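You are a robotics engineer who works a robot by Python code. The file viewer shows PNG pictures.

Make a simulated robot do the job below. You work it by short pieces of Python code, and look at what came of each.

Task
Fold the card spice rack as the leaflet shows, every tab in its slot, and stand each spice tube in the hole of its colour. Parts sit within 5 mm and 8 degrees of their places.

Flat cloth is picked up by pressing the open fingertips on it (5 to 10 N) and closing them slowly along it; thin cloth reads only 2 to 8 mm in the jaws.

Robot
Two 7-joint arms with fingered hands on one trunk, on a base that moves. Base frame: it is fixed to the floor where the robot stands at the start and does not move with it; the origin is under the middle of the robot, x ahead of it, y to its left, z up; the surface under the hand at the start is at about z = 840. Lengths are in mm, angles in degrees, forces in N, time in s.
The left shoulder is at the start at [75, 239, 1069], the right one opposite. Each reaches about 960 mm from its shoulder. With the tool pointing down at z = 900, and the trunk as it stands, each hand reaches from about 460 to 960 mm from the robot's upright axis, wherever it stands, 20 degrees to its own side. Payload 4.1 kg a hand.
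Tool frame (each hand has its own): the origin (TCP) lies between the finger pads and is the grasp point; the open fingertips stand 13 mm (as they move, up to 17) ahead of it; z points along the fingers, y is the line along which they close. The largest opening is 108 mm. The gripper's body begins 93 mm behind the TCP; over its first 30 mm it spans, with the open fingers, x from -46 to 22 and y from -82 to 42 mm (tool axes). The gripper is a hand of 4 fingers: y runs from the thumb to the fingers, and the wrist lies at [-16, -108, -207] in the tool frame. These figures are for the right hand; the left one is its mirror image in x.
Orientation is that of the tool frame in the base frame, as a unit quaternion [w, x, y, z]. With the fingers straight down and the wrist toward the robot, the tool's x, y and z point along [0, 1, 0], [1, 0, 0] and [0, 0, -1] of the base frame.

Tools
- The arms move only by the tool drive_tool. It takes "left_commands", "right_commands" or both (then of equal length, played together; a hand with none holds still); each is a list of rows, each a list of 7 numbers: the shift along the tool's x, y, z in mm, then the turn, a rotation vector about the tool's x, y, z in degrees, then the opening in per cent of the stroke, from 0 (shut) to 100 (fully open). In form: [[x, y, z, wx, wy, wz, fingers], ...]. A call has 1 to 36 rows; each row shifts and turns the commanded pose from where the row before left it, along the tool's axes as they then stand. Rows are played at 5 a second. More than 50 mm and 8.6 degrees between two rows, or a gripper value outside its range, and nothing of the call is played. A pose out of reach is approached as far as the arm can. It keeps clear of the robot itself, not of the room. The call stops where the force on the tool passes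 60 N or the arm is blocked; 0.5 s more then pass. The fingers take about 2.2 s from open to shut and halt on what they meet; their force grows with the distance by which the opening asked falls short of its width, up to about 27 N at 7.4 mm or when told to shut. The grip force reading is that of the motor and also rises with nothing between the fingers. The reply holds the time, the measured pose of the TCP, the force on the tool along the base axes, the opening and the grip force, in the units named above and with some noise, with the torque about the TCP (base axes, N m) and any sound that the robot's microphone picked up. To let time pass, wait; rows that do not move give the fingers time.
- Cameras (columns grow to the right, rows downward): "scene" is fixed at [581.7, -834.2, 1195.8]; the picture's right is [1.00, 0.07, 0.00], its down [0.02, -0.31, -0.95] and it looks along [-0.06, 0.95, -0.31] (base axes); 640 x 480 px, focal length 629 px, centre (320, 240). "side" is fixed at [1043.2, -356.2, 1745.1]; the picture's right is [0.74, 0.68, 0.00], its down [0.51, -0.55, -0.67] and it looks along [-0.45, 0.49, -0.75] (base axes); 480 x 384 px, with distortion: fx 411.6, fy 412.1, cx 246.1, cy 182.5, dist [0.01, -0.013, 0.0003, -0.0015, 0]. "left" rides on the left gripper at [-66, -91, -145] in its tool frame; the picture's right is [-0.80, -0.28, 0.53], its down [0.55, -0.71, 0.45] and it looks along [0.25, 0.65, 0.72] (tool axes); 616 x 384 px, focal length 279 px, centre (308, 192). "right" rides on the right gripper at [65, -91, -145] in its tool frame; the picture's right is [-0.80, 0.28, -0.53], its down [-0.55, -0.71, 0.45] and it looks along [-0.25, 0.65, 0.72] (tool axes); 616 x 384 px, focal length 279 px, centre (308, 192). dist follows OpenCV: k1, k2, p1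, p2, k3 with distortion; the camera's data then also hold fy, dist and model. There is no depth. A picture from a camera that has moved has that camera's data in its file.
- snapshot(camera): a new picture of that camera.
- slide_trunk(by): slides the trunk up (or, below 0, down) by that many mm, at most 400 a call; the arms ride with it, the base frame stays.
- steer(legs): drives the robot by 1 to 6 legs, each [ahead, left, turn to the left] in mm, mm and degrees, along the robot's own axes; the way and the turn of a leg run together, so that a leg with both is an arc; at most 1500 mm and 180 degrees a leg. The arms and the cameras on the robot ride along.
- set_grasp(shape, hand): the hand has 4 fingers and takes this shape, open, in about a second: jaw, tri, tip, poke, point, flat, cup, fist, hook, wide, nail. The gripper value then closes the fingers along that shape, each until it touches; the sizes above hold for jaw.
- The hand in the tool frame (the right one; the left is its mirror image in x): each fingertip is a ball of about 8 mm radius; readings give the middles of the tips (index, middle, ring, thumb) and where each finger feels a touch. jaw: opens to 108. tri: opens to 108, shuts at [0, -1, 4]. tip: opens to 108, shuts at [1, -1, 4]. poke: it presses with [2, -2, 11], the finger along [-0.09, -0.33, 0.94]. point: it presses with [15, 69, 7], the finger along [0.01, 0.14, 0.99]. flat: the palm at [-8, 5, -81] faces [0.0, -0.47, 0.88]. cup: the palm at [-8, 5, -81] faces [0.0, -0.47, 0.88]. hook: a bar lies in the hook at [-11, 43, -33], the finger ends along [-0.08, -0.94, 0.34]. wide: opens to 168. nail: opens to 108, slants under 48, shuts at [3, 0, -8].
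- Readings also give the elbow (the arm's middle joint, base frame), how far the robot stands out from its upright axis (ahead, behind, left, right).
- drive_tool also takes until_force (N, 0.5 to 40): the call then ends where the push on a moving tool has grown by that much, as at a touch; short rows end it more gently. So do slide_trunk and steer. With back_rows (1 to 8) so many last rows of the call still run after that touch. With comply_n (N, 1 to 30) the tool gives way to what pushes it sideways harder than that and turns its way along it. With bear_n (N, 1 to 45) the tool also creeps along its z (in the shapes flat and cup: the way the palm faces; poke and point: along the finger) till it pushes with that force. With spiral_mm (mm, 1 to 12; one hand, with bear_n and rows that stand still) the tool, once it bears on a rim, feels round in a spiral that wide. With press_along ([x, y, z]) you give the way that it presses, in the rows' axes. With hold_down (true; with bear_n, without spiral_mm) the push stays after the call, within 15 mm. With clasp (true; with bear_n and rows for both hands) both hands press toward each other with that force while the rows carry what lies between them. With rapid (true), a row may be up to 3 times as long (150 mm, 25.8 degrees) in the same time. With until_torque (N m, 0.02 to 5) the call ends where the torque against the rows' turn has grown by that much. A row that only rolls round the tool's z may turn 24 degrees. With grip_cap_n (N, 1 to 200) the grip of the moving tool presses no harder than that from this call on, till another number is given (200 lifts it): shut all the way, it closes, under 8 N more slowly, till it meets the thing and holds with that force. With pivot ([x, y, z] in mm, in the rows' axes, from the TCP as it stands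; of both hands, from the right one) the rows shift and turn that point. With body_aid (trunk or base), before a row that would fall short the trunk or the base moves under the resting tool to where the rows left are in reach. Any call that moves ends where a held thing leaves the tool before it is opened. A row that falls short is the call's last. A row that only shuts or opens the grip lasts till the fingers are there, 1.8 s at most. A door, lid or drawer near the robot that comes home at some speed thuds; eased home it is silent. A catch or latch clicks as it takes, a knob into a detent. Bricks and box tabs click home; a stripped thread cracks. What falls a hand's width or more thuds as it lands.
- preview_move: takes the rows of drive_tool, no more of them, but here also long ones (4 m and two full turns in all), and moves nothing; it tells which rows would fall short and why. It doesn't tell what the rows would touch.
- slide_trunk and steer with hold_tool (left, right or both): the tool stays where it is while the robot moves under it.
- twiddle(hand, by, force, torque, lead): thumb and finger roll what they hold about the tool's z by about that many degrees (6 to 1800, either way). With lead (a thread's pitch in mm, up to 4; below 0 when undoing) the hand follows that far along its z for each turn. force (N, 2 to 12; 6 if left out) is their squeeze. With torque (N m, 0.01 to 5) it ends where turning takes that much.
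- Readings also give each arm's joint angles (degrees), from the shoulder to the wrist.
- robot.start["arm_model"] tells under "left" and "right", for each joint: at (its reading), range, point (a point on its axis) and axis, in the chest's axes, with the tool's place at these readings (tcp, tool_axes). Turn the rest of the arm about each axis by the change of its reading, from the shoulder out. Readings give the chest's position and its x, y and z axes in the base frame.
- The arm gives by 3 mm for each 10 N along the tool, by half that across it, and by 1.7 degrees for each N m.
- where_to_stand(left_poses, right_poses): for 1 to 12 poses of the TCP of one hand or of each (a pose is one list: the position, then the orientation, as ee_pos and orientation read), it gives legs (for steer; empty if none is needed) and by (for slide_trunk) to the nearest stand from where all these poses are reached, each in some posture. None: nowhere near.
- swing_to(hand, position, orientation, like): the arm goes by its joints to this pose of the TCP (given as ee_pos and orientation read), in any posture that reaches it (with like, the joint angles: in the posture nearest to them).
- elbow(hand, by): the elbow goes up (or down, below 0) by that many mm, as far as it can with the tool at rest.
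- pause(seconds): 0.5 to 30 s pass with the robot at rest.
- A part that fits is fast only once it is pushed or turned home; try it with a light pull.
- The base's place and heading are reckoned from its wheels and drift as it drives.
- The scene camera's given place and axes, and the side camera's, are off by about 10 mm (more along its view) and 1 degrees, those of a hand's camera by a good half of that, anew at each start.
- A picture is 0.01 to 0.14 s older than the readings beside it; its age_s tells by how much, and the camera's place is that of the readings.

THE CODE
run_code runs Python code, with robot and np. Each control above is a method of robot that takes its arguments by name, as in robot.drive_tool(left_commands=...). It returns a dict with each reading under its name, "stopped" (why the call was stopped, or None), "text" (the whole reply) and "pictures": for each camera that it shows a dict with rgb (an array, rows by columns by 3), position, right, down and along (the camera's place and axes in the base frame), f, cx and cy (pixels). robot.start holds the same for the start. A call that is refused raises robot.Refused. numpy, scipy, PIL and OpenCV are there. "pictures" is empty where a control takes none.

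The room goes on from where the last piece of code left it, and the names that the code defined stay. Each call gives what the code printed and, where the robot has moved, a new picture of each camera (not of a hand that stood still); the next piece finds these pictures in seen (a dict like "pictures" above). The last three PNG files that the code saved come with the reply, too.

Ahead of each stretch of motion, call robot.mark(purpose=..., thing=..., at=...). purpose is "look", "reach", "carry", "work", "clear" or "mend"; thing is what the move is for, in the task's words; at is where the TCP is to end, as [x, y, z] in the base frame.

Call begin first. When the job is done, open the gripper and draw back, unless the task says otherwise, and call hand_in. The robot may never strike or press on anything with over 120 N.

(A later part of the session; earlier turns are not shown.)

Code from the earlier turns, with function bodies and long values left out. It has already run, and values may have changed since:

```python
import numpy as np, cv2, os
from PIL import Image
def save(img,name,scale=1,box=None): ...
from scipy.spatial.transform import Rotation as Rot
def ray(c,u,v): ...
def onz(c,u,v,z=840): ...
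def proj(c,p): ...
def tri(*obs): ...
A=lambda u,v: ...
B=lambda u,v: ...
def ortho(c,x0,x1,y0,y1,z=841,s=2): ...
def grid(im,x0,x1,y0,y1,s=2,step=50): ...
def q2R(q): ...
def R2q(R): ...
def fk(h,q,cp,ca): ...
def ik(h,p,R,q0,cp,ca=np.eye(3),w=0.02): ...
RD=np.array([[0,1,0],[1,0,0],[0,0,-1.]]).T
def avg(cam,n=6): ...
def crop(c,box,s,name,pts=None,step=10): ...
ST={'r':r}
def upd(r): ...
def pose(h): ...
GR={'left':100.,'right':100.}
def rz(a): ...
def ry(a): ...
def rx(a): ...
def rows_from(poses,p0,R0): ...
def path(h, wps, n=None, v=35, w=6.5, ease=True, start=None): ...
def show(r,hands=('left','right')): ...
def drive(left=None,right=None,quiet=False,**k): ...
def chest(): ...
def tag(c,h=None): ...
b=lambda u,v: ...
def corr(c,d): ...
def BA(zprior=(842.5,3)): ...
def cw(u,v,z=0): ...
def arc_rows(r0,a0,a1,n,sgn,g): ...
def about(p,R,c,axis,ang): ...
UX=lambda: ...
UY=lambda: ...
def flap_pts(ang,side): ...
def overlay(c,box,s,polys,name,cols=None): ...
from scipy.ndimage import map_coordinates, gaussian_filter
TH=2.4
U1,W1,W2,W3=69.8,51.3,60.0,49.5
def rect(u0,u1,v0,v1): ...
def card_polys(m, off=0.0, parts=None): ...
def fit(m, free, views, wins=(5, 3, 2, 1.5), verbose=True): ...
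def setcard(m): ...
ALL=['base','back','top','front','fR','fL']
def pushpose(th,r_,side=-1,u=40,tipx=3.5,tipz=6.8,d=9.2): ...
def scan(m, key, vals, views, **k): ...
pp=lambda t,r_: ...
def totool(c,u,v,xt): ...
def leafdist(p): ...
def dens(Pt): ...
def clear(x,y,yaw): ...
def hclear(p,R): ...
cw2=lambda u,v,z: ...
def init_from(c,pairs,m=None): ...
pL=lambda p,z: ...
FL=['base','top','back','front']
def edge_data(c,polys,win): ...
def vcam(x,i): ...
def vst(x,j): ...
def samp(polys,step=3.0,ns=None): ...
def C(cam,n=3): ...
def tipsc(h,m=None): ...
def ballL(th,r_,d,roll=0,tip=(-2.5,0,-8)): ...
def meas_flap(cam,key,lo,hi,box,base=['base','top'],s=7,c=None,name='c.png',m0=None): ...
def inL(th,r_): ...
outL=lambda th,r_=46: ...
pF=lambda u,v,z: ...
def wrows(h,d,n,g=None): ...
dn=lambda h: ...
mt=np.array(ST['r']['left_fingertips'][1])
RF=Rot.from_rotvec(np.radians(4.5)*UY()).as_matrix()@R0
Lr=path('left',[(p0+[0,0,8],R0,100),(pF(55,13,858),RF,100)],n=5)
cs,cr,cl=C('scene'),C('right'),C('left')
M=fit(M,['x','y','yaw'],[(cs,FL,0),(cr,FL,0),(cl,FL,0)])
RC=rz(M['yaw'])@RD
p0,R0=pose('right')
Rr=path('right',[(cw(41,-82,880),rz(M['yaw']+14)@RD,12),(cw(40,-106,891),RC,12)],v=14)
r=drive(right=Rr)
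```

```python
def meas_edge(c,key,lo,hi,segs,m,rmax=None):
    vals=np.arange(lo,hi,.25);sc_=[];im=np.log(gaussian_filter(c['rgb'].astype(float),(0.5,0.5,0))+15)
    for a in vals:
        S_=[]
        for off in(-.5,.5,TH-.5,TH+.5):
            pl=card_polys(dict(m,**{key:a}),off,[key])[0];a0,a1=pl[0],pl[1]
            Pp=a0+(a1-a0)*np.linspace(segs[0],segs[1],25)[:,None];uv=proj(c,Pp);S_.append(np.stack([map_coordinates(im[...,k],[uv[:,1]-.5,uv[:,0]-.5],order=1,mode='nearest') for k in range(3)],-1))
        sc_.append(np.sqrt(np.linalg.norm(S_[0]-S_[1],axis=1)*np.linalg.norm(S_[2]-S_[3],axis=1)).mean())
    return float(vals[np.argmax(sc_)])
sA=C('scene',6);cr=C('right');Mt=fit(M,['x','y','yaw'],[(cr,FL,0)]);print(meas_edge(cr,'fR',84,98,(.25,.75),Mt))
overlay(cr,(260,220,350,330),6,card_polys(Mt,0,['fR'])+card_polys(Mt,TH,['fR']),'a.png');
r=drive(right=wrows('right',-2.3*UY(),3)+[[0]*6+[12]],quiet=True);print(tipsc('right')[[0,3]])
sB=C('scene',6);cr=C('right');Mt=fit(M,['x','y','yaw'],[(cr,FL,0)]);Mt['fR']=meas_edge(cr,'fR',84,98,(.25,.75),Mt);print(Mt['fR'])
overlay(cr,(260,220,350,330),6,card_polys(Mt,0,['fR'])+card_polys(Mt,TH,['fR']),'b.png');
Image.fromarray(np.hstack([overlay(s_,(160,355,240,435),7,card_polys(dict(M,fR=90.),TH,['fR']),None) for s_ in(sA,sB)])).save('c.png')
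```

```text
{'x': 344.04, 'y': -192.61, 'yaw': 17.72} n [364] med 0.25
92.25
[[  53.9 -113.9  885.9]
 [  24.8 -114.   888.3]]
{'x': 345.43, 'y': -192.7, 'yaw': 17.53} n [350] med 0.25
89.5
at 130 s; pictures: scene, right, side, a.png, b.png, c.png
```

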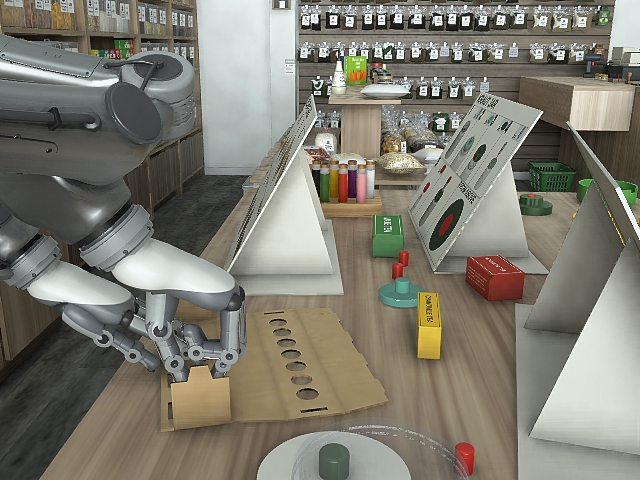

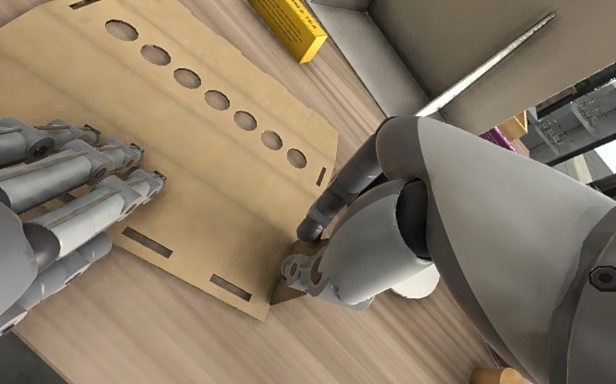

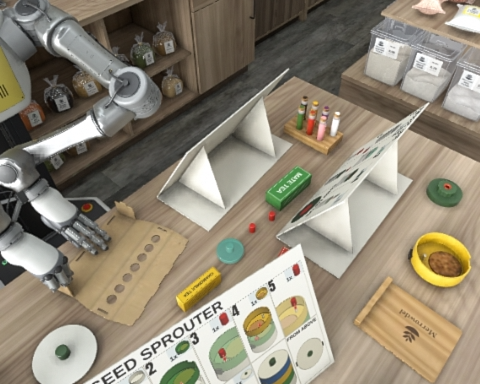

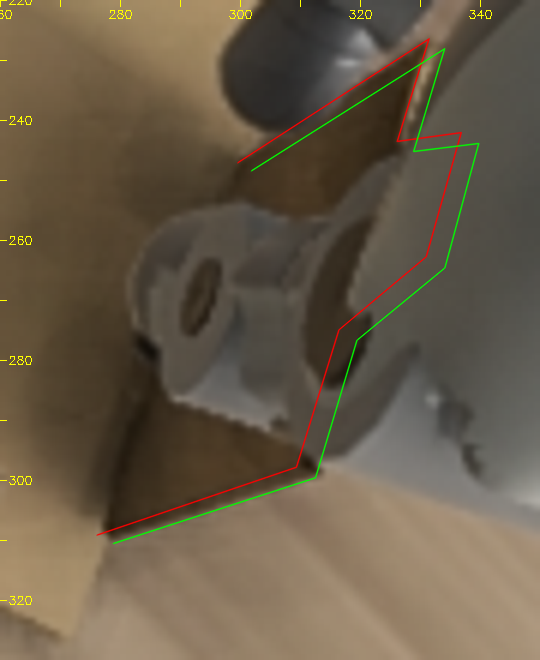

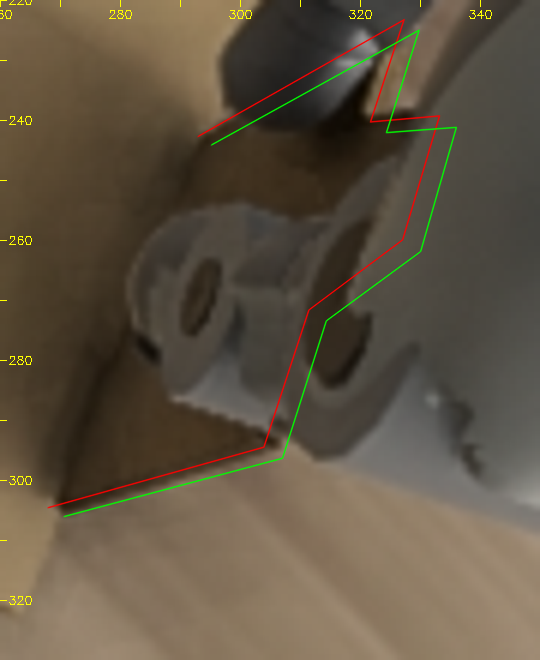

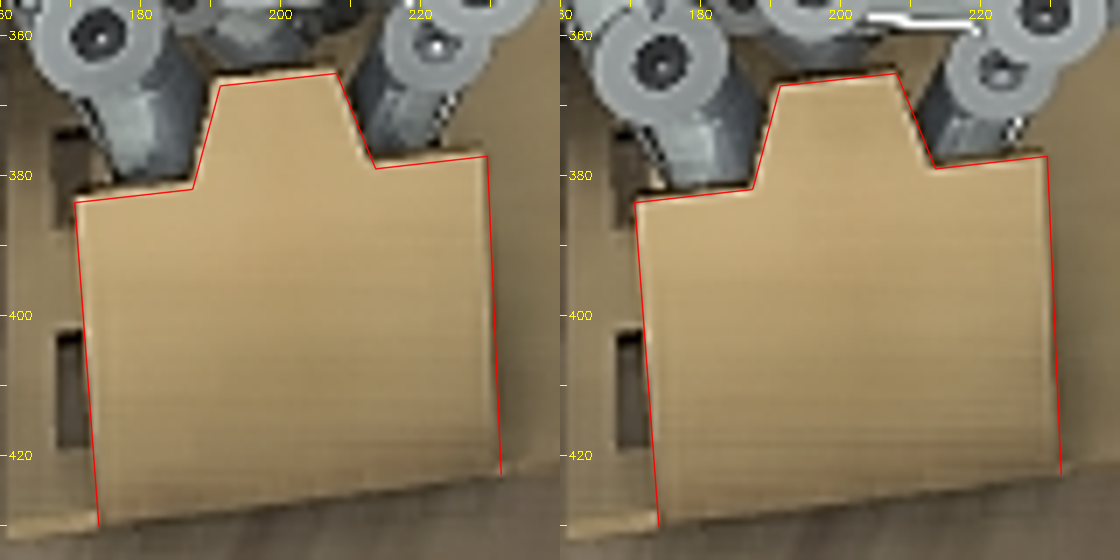

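```python
def edge_pos(c,a,b,n=30,w=3):
    uv=proj(c,a+(b-a)*np.linspace(.15,.85,n)[:,None]);t=uv[-1]-uv[0];t/=np.linalg.norm(t);nn=np.array([-t[1],t[0]])
    ss=np.arange(-w,w+.01,.1);q=uv[:,None]+ss[None,:,None]*nn
    im=c['rgb'].astype(float);pr=map_coordinates(im[...,0]-0.5*im[...,2],[q[...,1]-.5,q[...,0]-.5],order=1).mean(0)
    g=np.abs(np.gradient(pr));j=g.argmax();k=slice(max(0,j-10),j+11);return (g[k]**2*ss[k]).sum()/(g[k]**2).sum()
pl=card_polys(dict(M,fR=90.),TH,['fR'])[0];pl2=card_polys(dict(M,fR=91.),TH,['fR'])[0]
print('px per deg',np.round(proj(sA,pl2[[1,3,6]])-proj(sA,pl[[1,3,6]]),2).tolist())
for i in(0,1,3,5,6):
    print(i,[round(edge_pos(s_,pl[i],pl[i+1]),2) for s_ in(sA,sB)])
```

```text
px per deg [[-0.01, -0.48], [-0.05, -0.58], [-0.09, -0.46]]
0 [np.float64(-0.02), np.float64(-0.04)]
1 [np.float64(-1.0), np.float64(-0.32)]
3 [np.float64(-0.93), np.float64(-0.14)]
5 [np.float64(-0.82), np.float64(-0.21)]
6 [np.float64(0.59), np.float64(0.54)]
at 130 s; pictures: none, as the robot has not moved
```

```python
robot.mark(purpose="look",thing="right end flap's tab",at=cw(42,-143,926).tolist())
r=drive(right=path('right',[(cw(40,-108,896),RC,12),(cw(40,-110,924),RC,12),(cw(42,-143,927),RC,12)],v=14),quiet=True);print(tipsc('right')[[0,3]])
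Mt=meas_flap('right','fR',84,98,(200,190,340,350),base=FL,s=6)
sC=C('scene',6)
for i in(1,3,5):
    print(i,[round(edge_pos(s_,pl[i],pl[i+1]),2) for s_ in(sA,sB,sC)])
```

```text
[[  56.5 -142.9  922.5]
 [  27.4 -143.1  924.5]]
{'x': 345.08, 'y': -191.43, 'yaw': 17.43} n [399] med 0.5
fR 90.0 0.34
1 [np.float64(-1.0), np.float64(-0.32), np.float64(-0.31)]
3 [np.float64(-0.93), np.float64(-0.14), np.float64(-0.19)]
5 [np.float64(-0.82), np.float64(-0.21), np.float64(-0.17)]
at 132 s; pictures: scene, right, side, c.png
```

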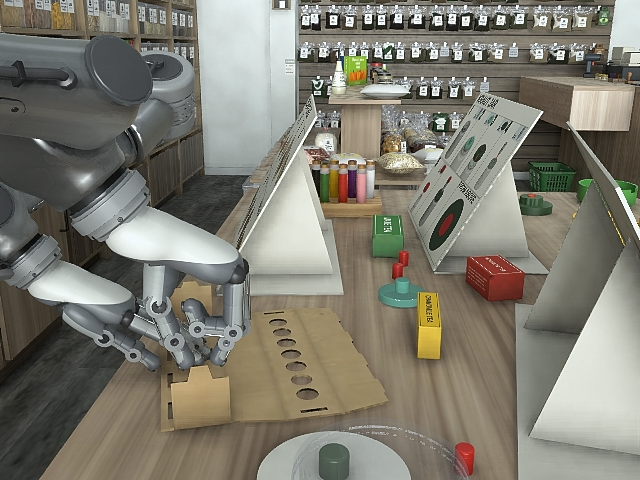

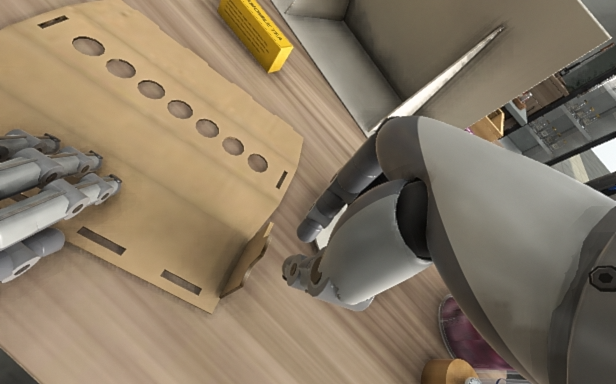

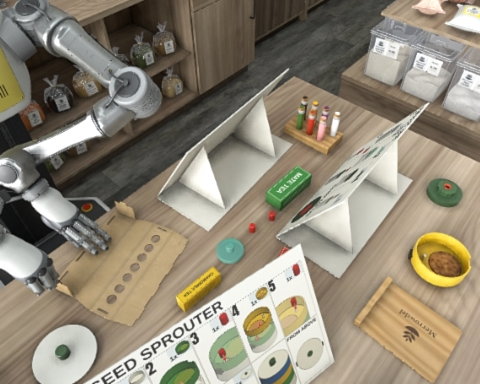

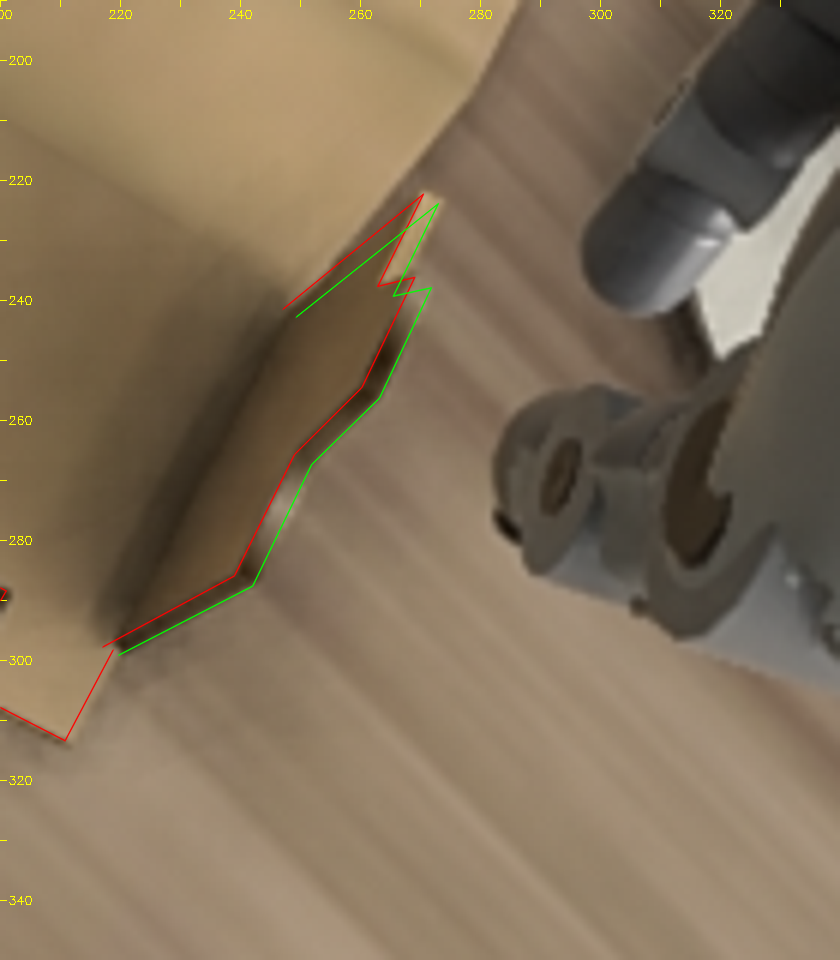

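```python
M['fR']=90.0
RN=rz(M['yaw'])@ry(4.5)@RD
it=np.array([1.3,26.5,-8.0])
pN=lambda u,v,z: cw(u,v,z)-RN@it
robot.mark(purpose="reach",thing="far edge of the card's back wall sheet",at=pN(243,10,849).tolist())
upd(robot.set_grasp(shape="nail",hand="right"));GR['right']=80
Rr=path('right',[(pN(150,-90,935),RC,45),(pN(235,0,895),RN,35),(pN(243,10,860),RN,35)],v=26)
print(robot.preview_move(right_commands=Rr)['text'])
r=drive(right=Rr);print(tipsc('right')[[0,3]])
cr=C('right');Mt=fit(M,['x','y','yaw'],[(cr,FL,0)]);print(tipsc('right',Mt)[[0,3]])
overlay(cr,(150,130,400,384),4,card_polys(Mt,0,FL),'b.png',[(255,0,0)]);
```

```text
every row is in reach
right fingertips at the last pose, as now bent (base frame): [[605.0, -102.0, 845.0], [552.0, -129.0, 903.0], [554.0, -146.0, 913.0], [494.0, -144.0, 855.0]]
t 136.9 stopped None
right [ 548.3 -119.6  851.8] z [-0.08, -0.03, -1.0] F [0.2, 0.0, 0.1] w 38.4 g 0.1 elbow [269.2, -419.6, 1148.5] q [81.4, 22.8, -78.9, 55.3, -111.5, 53.5, -141.8]
   tips [[573.8, -110.0, 857.2], [551.3, -128.8, 902.8], [553.7, -145.9, 912.8], [522.7, -129.0, 862.7]]
  > left_still pressing with: 12
  > left_touch: [-, [11.6, 114.8, -16.0], -, -]
  > right joints allow a turn about the tool's z of: [70.0, -10.0]
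[[243.3   9.7 857.2]
 [188.7   7.1 862.7]]
{'x': 348.14, 'y': -191.97, 'yaw': 17.72} n [137] med 0.35
[[239.9   9.4 857.2]
 [185.4   6.8 862.7]]
at 137 s; pictures: scene, right, side, b.png
```

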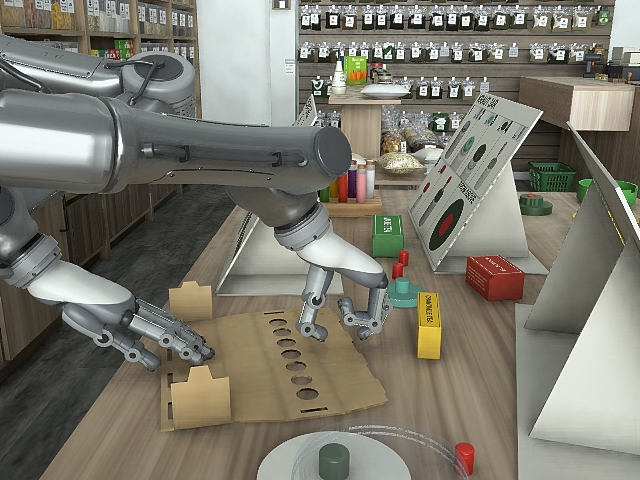

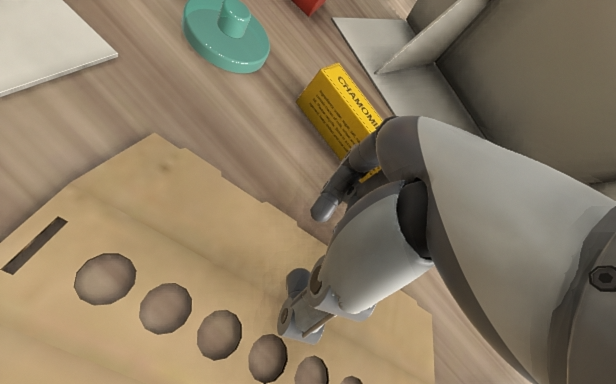

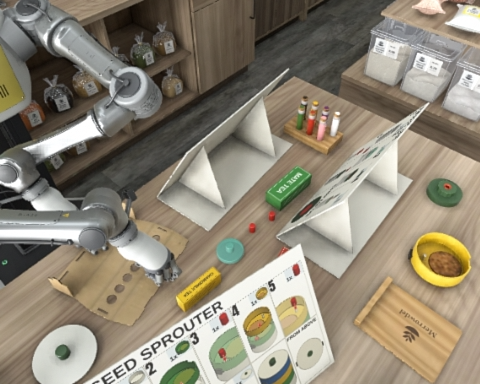

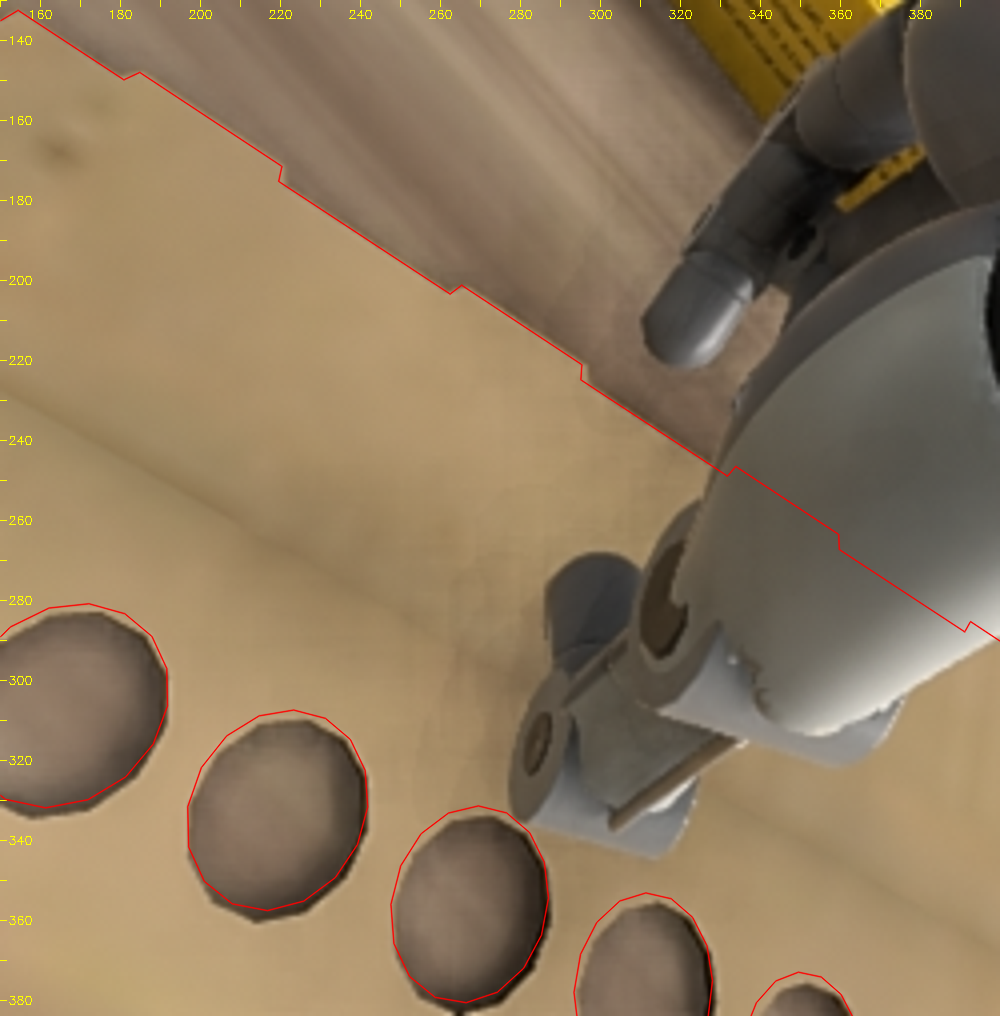

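```python
r=drive(right=wrows('right',[0,0,-2.5],2)+wrows('right',[0,0,-1.2],7),until_force=1.8,quiet=True);print(r['stopped'],tipsc('right')[[0,3]])
robot.mark(purpose="work",thing="lift the back wall sheet",at=pN(234,10,849).tolist())
r=drive(right=[[0]*6+[35]]+wrows('right',-1.3*UX(),6)+[[0]*6+[35]]*2,bear_n=2.5,press_along=dn('right'));print(tipsc('right')[[0,3]])
cr=C('right');Mt=fit(M,['x','y','yaw'],[(cr,FL,0)]);print(tipsc('right',Mt)[[0,3]])
overlay(cr,(250,170,370,300),7,card_polys(Mt,0,FL),'b.png',[(255,0,0)]);
crop(C('scene'),(300,290,410,370),9,'a.png');
```

```text
stopped in row 9 (right hand): the force on the tool changed by as much as was asked; the commanded pose now lies on the row's line, as far along as the tool got [[243.2   9.9 848.8]
 [189.8   7.3 853.8]]
t 141.4 stopped None
right [ 542.2 -122.4  842.8] z [-0.07, -0.03, -1.0] F [0.6, 1.2, 3.0] w 38.4 g 0.1 elbow [268.3, -424.4, 1142.0] q [80.8, 23.5, -79.6, 57.4, -112.6, 53.1, -139.8]
   tips [[566.6, -113.2, 848.9], [545.2, -131.7, 893.8], [547.5, -148.8, 903.8], [516.5, -131.8, 853.7]]
  > left_mean force: [-0.73, -0.04, 12.35]
  > left_still pressing with: 12
  > left_touch: [-, [11.7, 115.3, -15.7], -, -]
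  > right_mean force: [0.7, 0.39, 2.18]
  > right_touch: [[4.1, 24.0, 1.7], -, -, -]
  > right joints allow a turn about the tool's z of: [70.0, -10.0]
[[235.4   8.9 848.9]
 [182.    6.3 853.7]]
{'x': 347.27, 'y': -192.36, 'yaw': 17.8} n [145] med 0.36
[[233.    8.3 848.9]
 [179.7   5.9 853.7]]
at 141 s; pictures: scene, right, side, b.png, a.png
```

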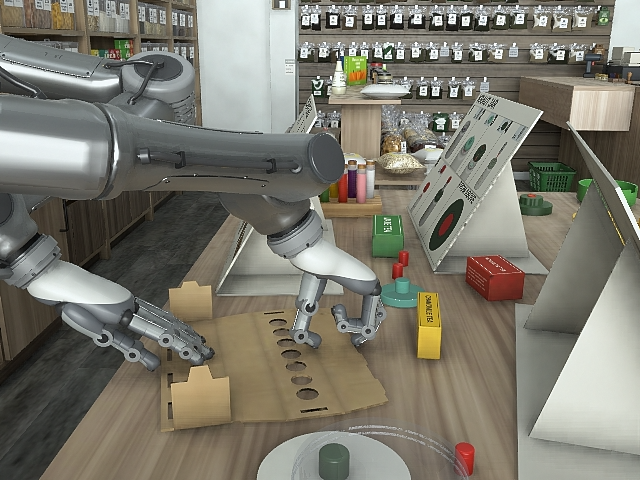

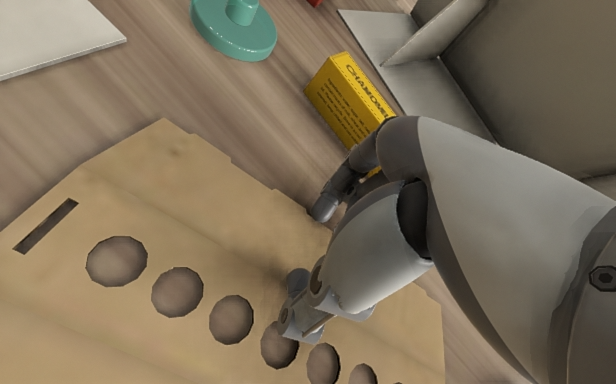

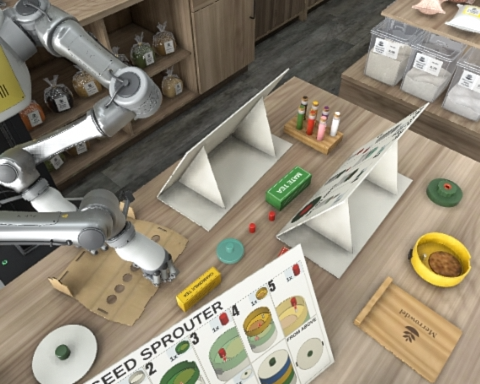

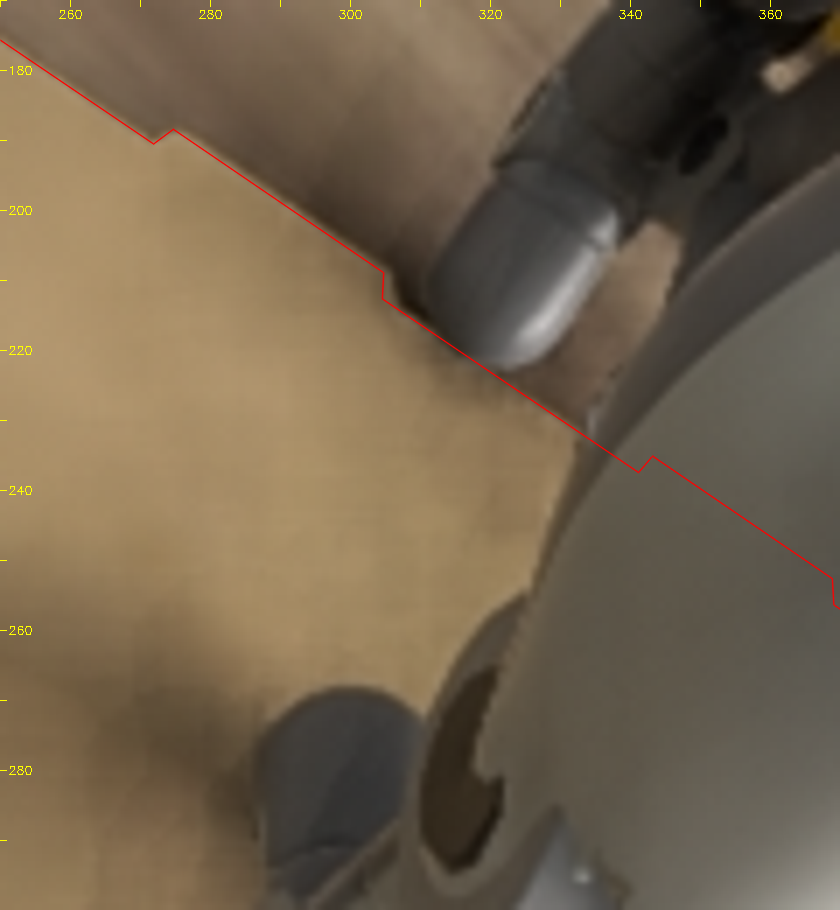

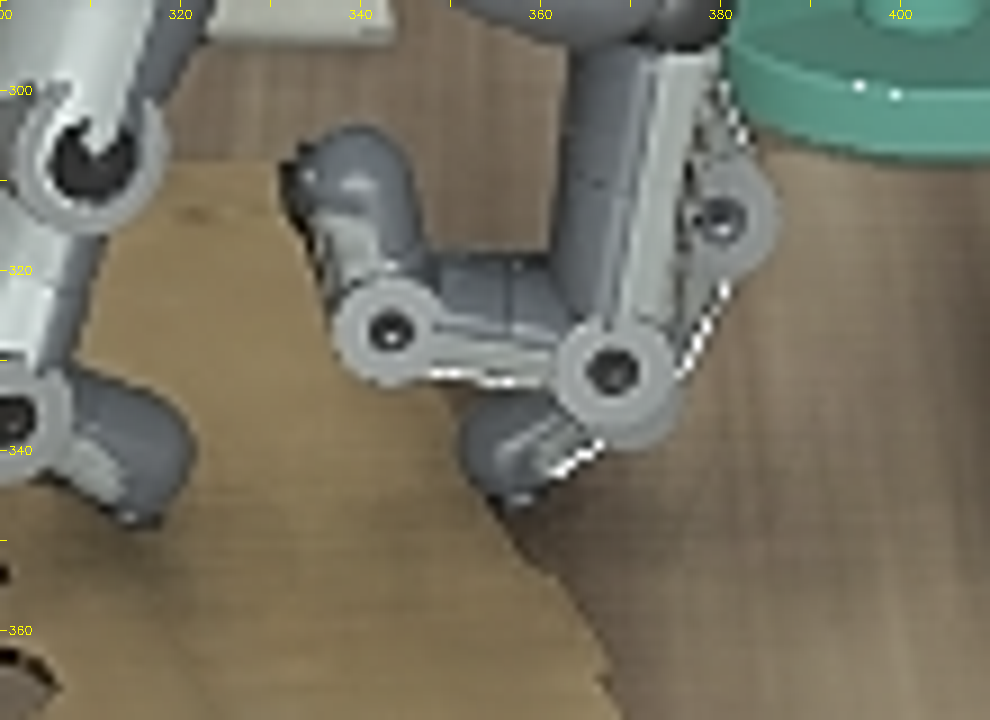

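```python
r=drive(right=wrows('right',-0.8*UX(),6),until_force=3.5);print(tipsc('right')[[0,3]])
r=drive(right=[[0]*6+[35]]*3)
cr=C('right');Mt=fit(M,['x','y','yaw'],[(cr,FL,0)]);print(tipsc('right',Mt)[[0,3]])
overlay(cr,(250,170,370,300),7,card_polys(Mt,0,FL),'b.png',[(255,0,0)]);
crop(C('scene'),(300,290,410,370),9,'a.png');
```

```text
t 142.9 stopped stopped in row 5 (right hand): the force on the tool changed by as much as was asked; the commanded pose now lies on the row's line, as far along as the tool got
right [ 539.8 -121.8  843.8] z [-0.07, -0.03, -1.0] F [1.5, 0.8, 1.3] w 38.7 g 0.0 elbow [266.7, -429.1, 1142.7] q [80.9, 23.7, -79.7, 58.0, -112.7, 53.2, -139.4]
   tips [[565.0, -112.9, 848.3], [542.8, -131.1, 894.8], [545.1, -148.2, 904.8], [514.1, -131.2, 854.7]]
  > left_still pressing with: 12
  > left_touch: [-, [11.9, 115.5, -16.0], -, -]
  > right_touch: [[1.3, 24.4, -0.4], -, -, -]
  > right joints allow a turn about the tool's z of: [70.0, -10.0]
  > stopped in row 5 (right hand): the force on the tool changed by as much as was asked; the commanded pose now lies on the row's line, as far along as the tool got
[[234.    9.7 848.3]
 [179.9   7.6 854.7]]
t 143.7 stopped None
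right [ 539.9 -121.8  843.5] z [-0.07, -0.03, -1.0] F [3.1, 1.2, 1.4] w 38.5 g 0.3 elbow [266.7, -429.1, 1142.7] q [80.9, 23.7, -79.7, 57.9, -112.7, 53.2, -139.4]
   tips [[565.7, -112.1, 849.6], [542.9, -131.1, 894.5], [545.2, -148.2, 904.5], [514.2, -131.2, 854.4]]
  > left_mean force: [-0.42, -0.11, 12.02]
  > left_still pressing with: 12
  > left_touch: [-, [11.9, 115.2, -16.0], -, -]
  > right_mean force: [2.42, 0.87, 1.49]
  > right_touch: [[-0.3, 24.1, -0.3], -, -, -]
  > right joints allow a turn about the tool's z of: [70.0, -10.0]
{'x': 346.44, 'y': -191.94, 'yaw': 17.72} n [146] med 0.34
[[233.2   9.4 849.6]
 [178.3   6.8 854.4]]
at 144 s; pictures: scene, side, b.png, a.png
```

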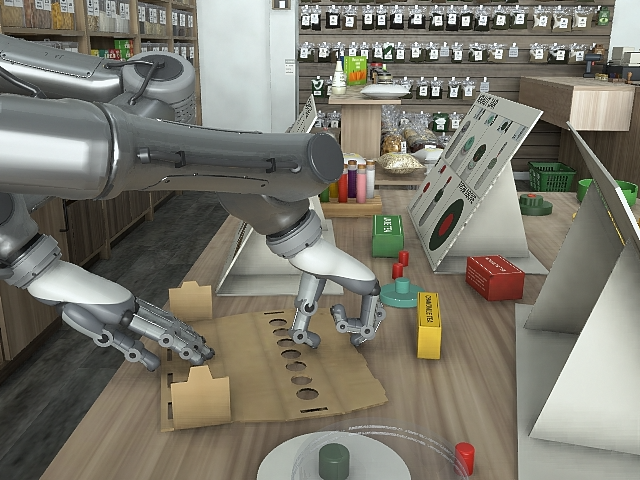

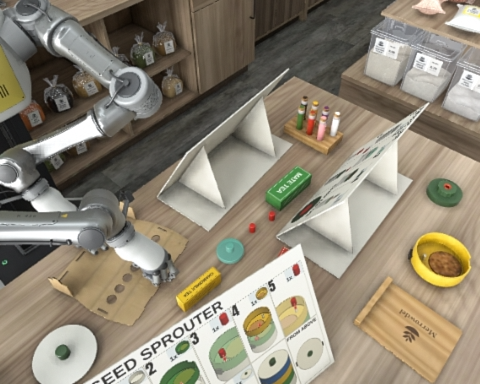

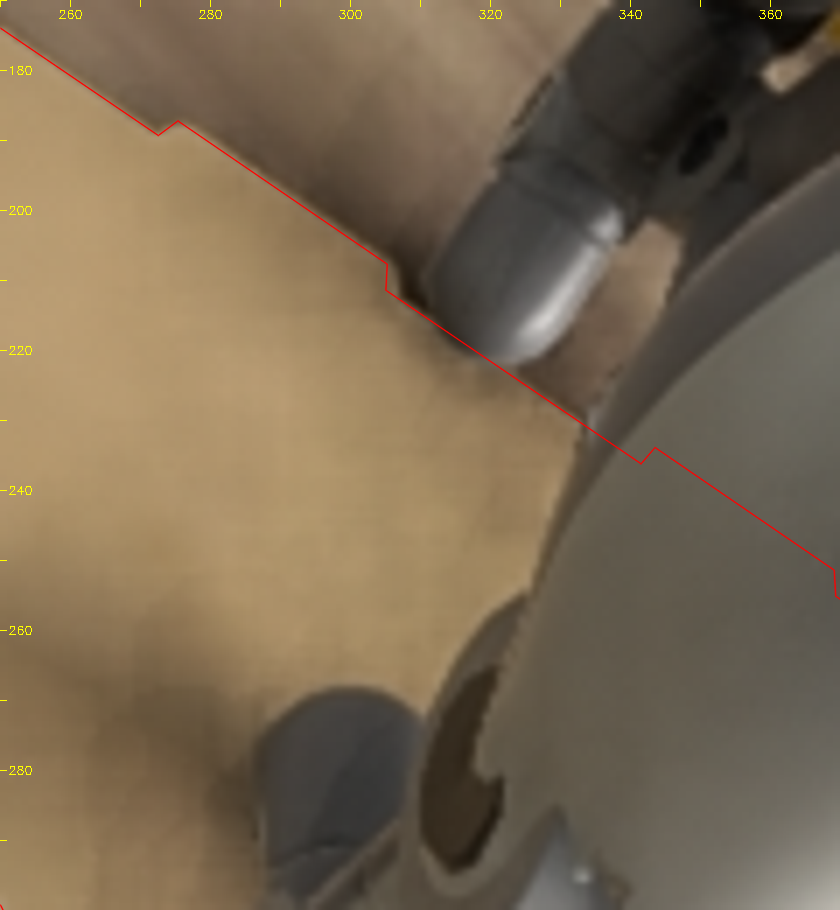

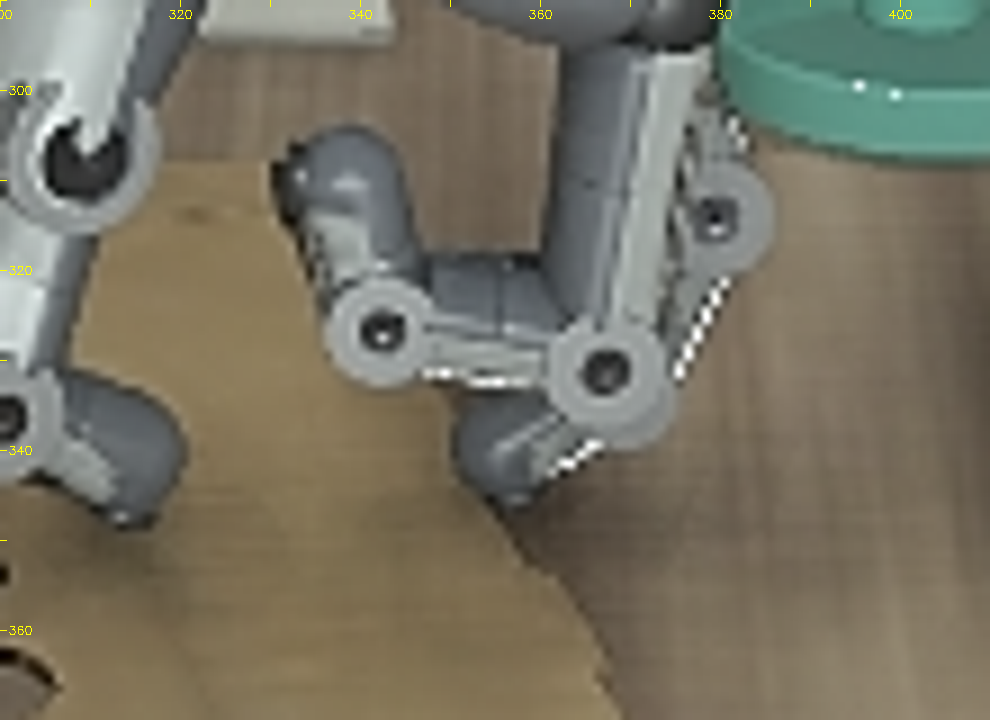

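```python
p0,R0=pose('right');H1=cw(U1+1,10,841.5)
poses=[(*about(p0,R0,H1,UY(),-a),35) for a in (0,0,1,2.5,4.5,7,10,13,16,19,22,24)]
Rr=rows_from(poses,p0,R0)
print(robot.preview_move(right_commands=Rr)['text'])
robot.mark(purpose="work",thing="lift the back wall sheet",at=poses[-1][0].tolist())
r=drive(right=Rr,bear_n=5,press_along=(R0.T@(-UX())).tolist());print(tipsc('right')[[0,3]])
cs=C('scene');overlay(cs,(150,230,420,440),5,card_polys(M,0,ALL),'a.png',[(255,0,0)]);
```

```text
every row is in reach
right fingertips at the last pose, as now bent (base frame): [[549.0, -117.0, 914.0], [511.0, -141.0, 944.0], [509.0, -159.0, 951.0], [500.0, -135.0, 897.0]]
t 146.5 stopped None
right [ 522.9 -127.5  896. ] z [0.32, 0.1, -0.94] F [-0.3, -0.3, 0.4] w 38.5 g 0.1 elbow [260.8, -494.2, 1166.6] q [80.6, 34.4, -79.8, 88.8, -148.6, 54.2, -104.1]
   tips [[544.1, -119.3, 912.8], [506.0, -143.1, 942.6], [504.7, -161.4, 950.5], [495.2, -137.5, 894.8]]
  > left_still pressing with: 12
  > left_touch: [-, [11.7, 114.4, -15.6], -, -]
  > right joints allow a turn about the tool's z of: [150.0, -30.0]
[[212.1  10.  912.8]
 [160.    7.4 894.8]]
at 147 s; pictures: scene, right, side, a.png
```

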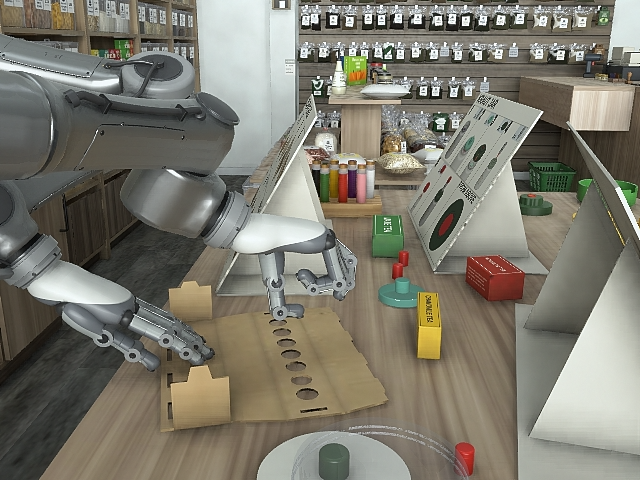

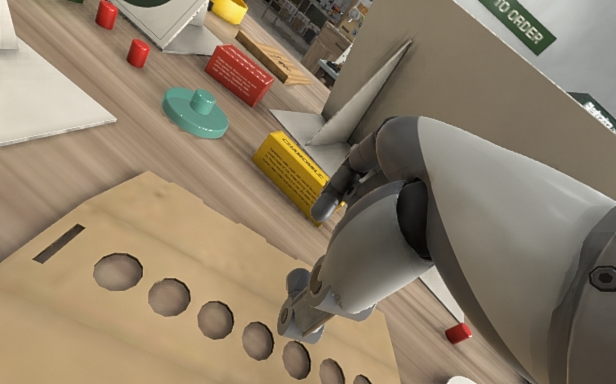

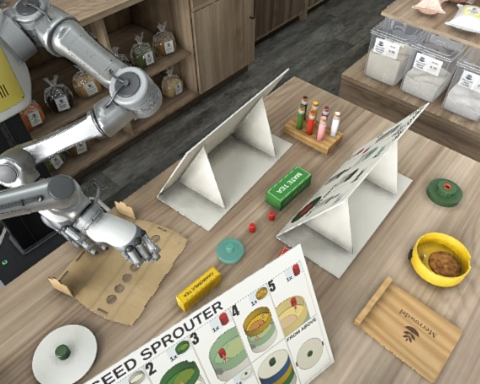

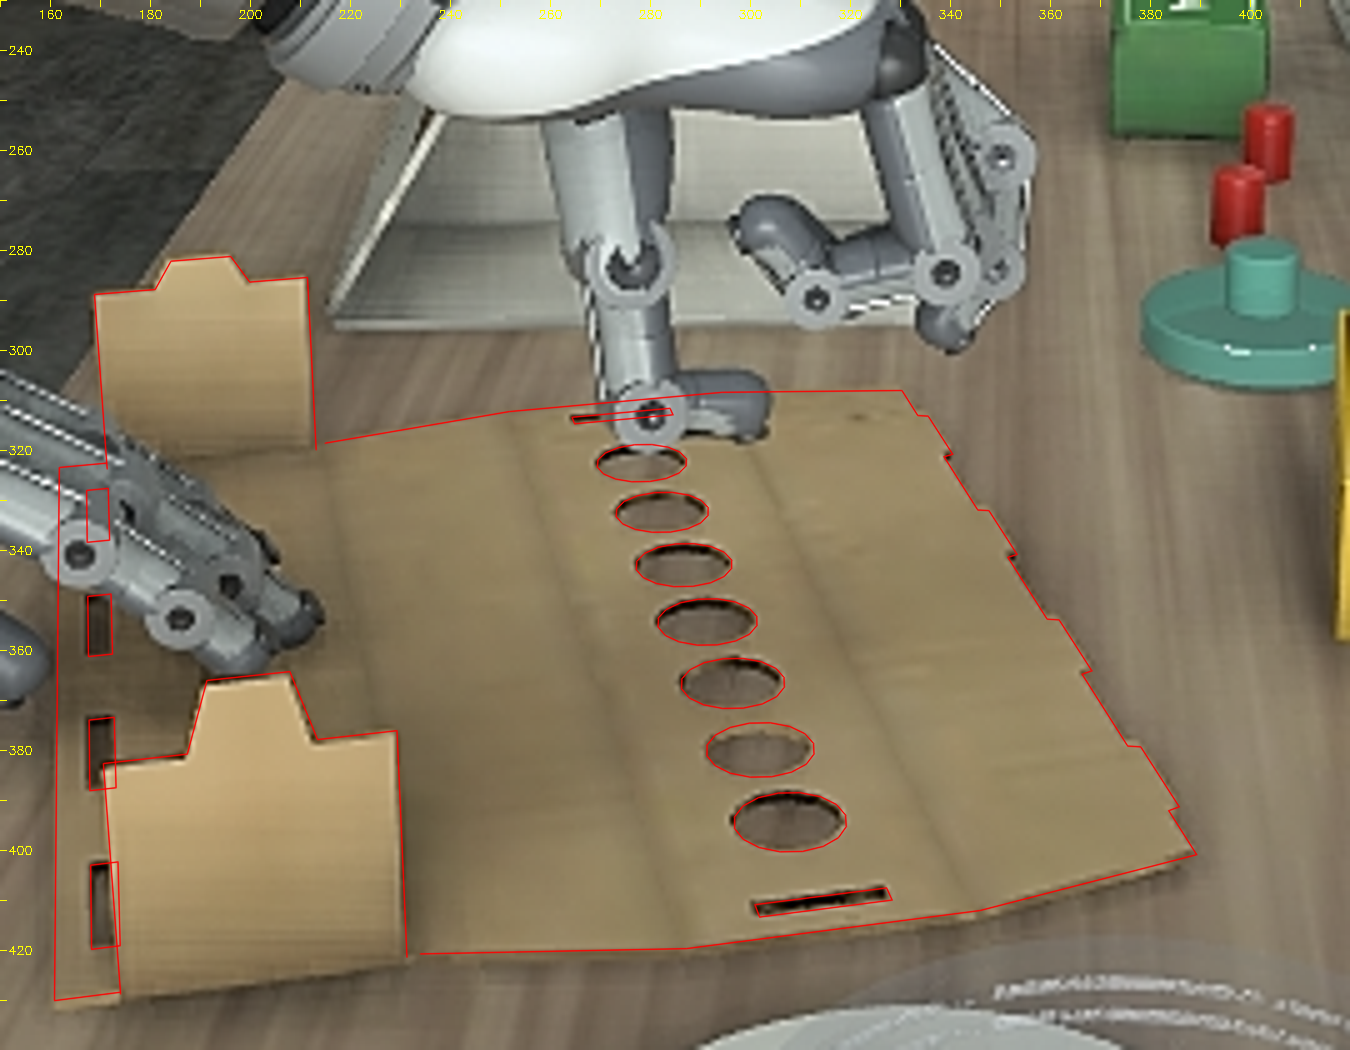

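```python
RN=rz(M['yaw']-40)@ry(10)@rx(4)@RD
print('x side dz',(RN@np.array([-5,0,0]))[2])
robot.mark(purpose="mend",thing="far edge of the card's back wall sheet",at=pN(245,5,849).tolist())
Rr=path('right',[(pN(235,8,895),rz(M['yaw']-20)@ry(-3)@RD,35),(pN(246,5,870),RN,35),(pN(246,5,856),RN,35)],v=20)
pv=robot.preview_move(right_commands=Rr)['text'];print(pv)
if 'every row' in pv:
    r=drive(right=Rr);print(tipsc('right')[[0,3]])
    cr=C('right');Mt=fit(M,['x','y','yaw'],[(cr,FL,0)]);print(tipsc('right',Mt)[[0,3]])
    overlay(cr,(100,100,400,384),3,card_polys(Mt,0,FL),'b.png',[(255,0,0)]);
```

```text
x side dz -0.34348358083003566
every row is in reach
right fingertips at the last pose, as now bent (base frame): [[578.0, -113.0, 856.0], [552.0, -117.0, 903.0], [543.0, -133.0, 911.0], [528.0, -95.0, 866.0]]
t 149.3 stopped None
right [ 550.6 -102.5  851.9] z [-0.14, 0.13, -0.98] F [0.0, -0.2, 0.5] w 38.5 g 0.1 elbow [265.3, -360.6, 1140.9] q [82.4, 13.7, -72.6, 45.0, -121.5, 72.5, -104.3]
   tips [[576.9, -112.3, 855.5], [549.9, -116.6, 901.9], [541.2, -132.1, 910.9], [525.7, -94.2, 865.3]]
  > left_still pressing with: 12
  > left_touch: [-, [10.2, 113.6, -16.1], -, -]
  > right joints allow a turn about the tool's z of: [30.0, -50.0]
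[[245.5   6.6 855.5]
 [202.2  39.4 865.3]]
{'x': 344.92, 'y': -192.14, 'yaw': 17.54} n [145] med 0.25
[[245.2   6.2 855.5]
 [201.9  38.9 865.3]]
at 149 s; pictures: scene, right, side, b.png
```

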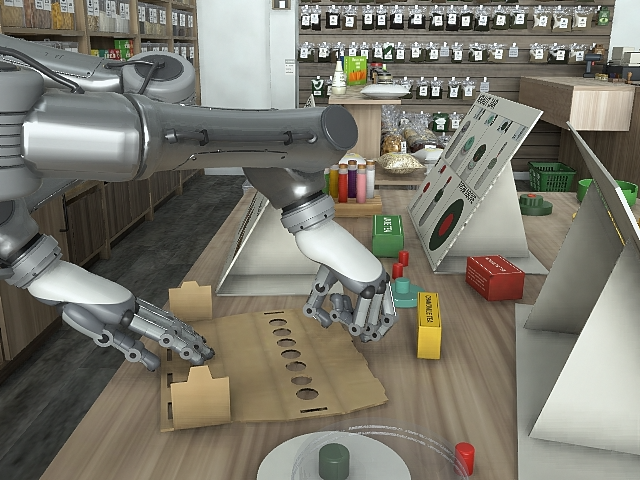

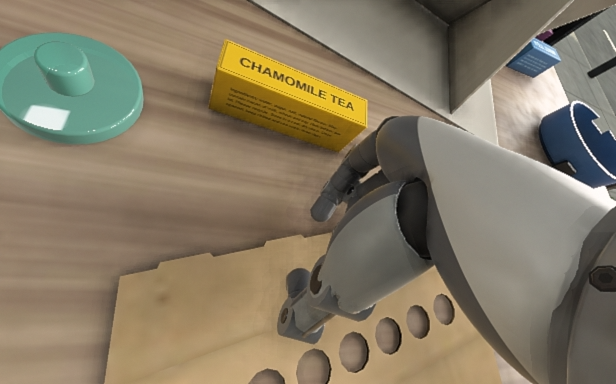

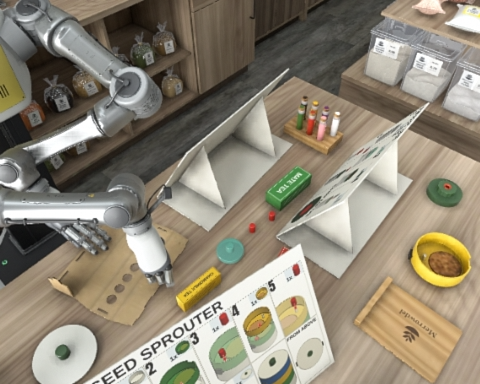

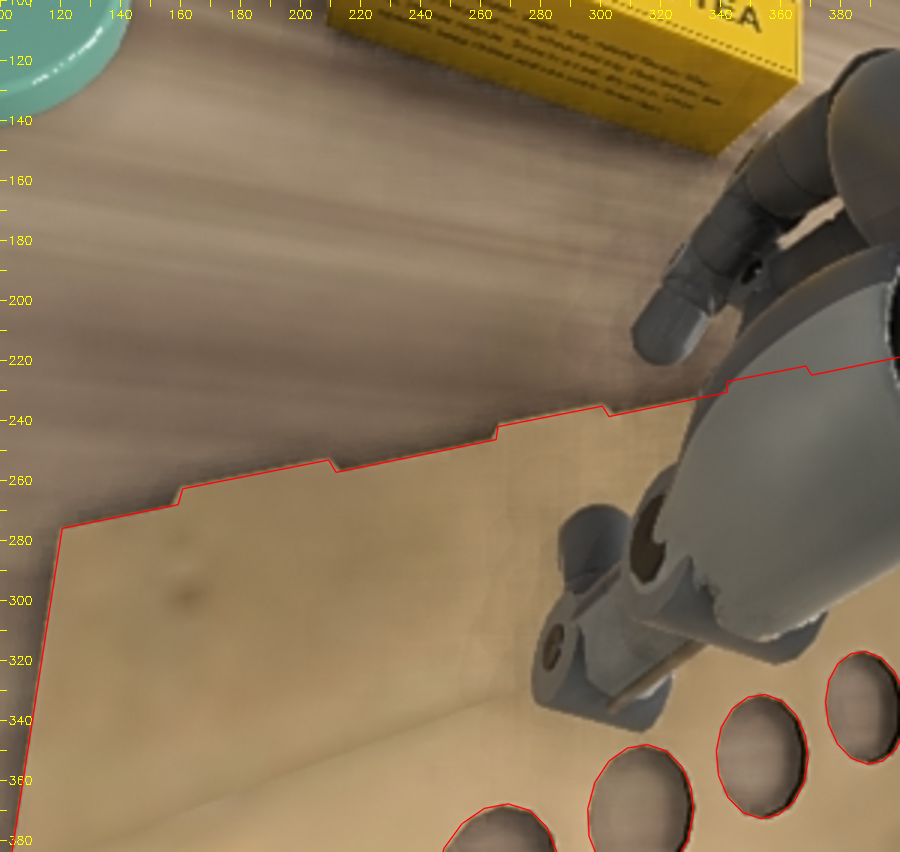

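```python
r=drive(right=wrows('right',[0,0,-2.5],1)+wrows('right',[0,0,-1.2],8),until_force=1.8,quiet=True);print(r['stopped'],tipsc('right')[[0,3]])
robot.mark(purpose="work",thing="lift the back wall sheet",at=pN(233,6,849).tolist())
u0=tipsc('right')[0][0];du=u0-232.8
r=drive(right=[[0]*6+[35]]+wrows('right',-du*0.55/3*UX(),3)+wrows('right',-du*0.45/5*UX(),5)+[[0]*6+[35]]*3,bear_n=3.5,press_along=dn('right'));print(tipsc('right')[[0,3]],r['right_fingertips'][0])
cr=C('right');Mt=fit(M,['x','y','yaw'],[(cr,FL,0)]);print(tipsc('right',Mt)[[0,3]])
overlay(cr,(250,170,370,300),7,card_polys(Mt,0,FL),'b.png',[(255,0,0)]);
overlay(C('scene'),(300,300,410,420),8,card_polys(M,0,FL),'a.png',[(255,0,0)]);
```

```text
stopped in row 9 (right hand): the force on the tool changed by as much as was asked; the commanded pose now lies on the row's line, as far along as the tool got [[246.3   4.5 848.4]
 [204.1  37.3 858.4]]
t 154.4 stopped None
right [ 541.8 -106.9  846.3] z [-0.13, 0.13, -0.98] F [8.6, 2.8, 4.3] w 39.5 g 0.1 elbow [268.0, -372.8, 1134.8] q [81.7, 15.4, -73.7, 49.4, -121.9, 72.8, -101.9]
   tips [[569.5, -118.7, 848.0], [541.0, -121.0, 896.2], [532.3, -136.6, 905.2], [517.7, -98.3, 859.9]]
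  > left_mean force: [-1.77, -1.04, 12.3]
  > left_still pressing with: 12
  > left_touch: [-, [11.8, 113.3, -16.0], -, -]
  > right_mean force: [6.42, 3.29, 3.64]
  > right_touch: [[-1.9, 25.8, 1.3], -, -, -]
  > right joints allow a turn about the tool's z of: [30.0, -50.0]
[[236.5   2.7 848. ]
 [193.4  37.9 859.9]] [-0.1, 29.4, -6.8]
{'x': 345.46, 'y': -192.71, 'yaw': 17.32} n [99] med 0.34
[[235.9   3.9 848. ]
 [192.6  38.9 859.9]]
at 154 s; pictures: scene, right, side, b.png, a.png
```

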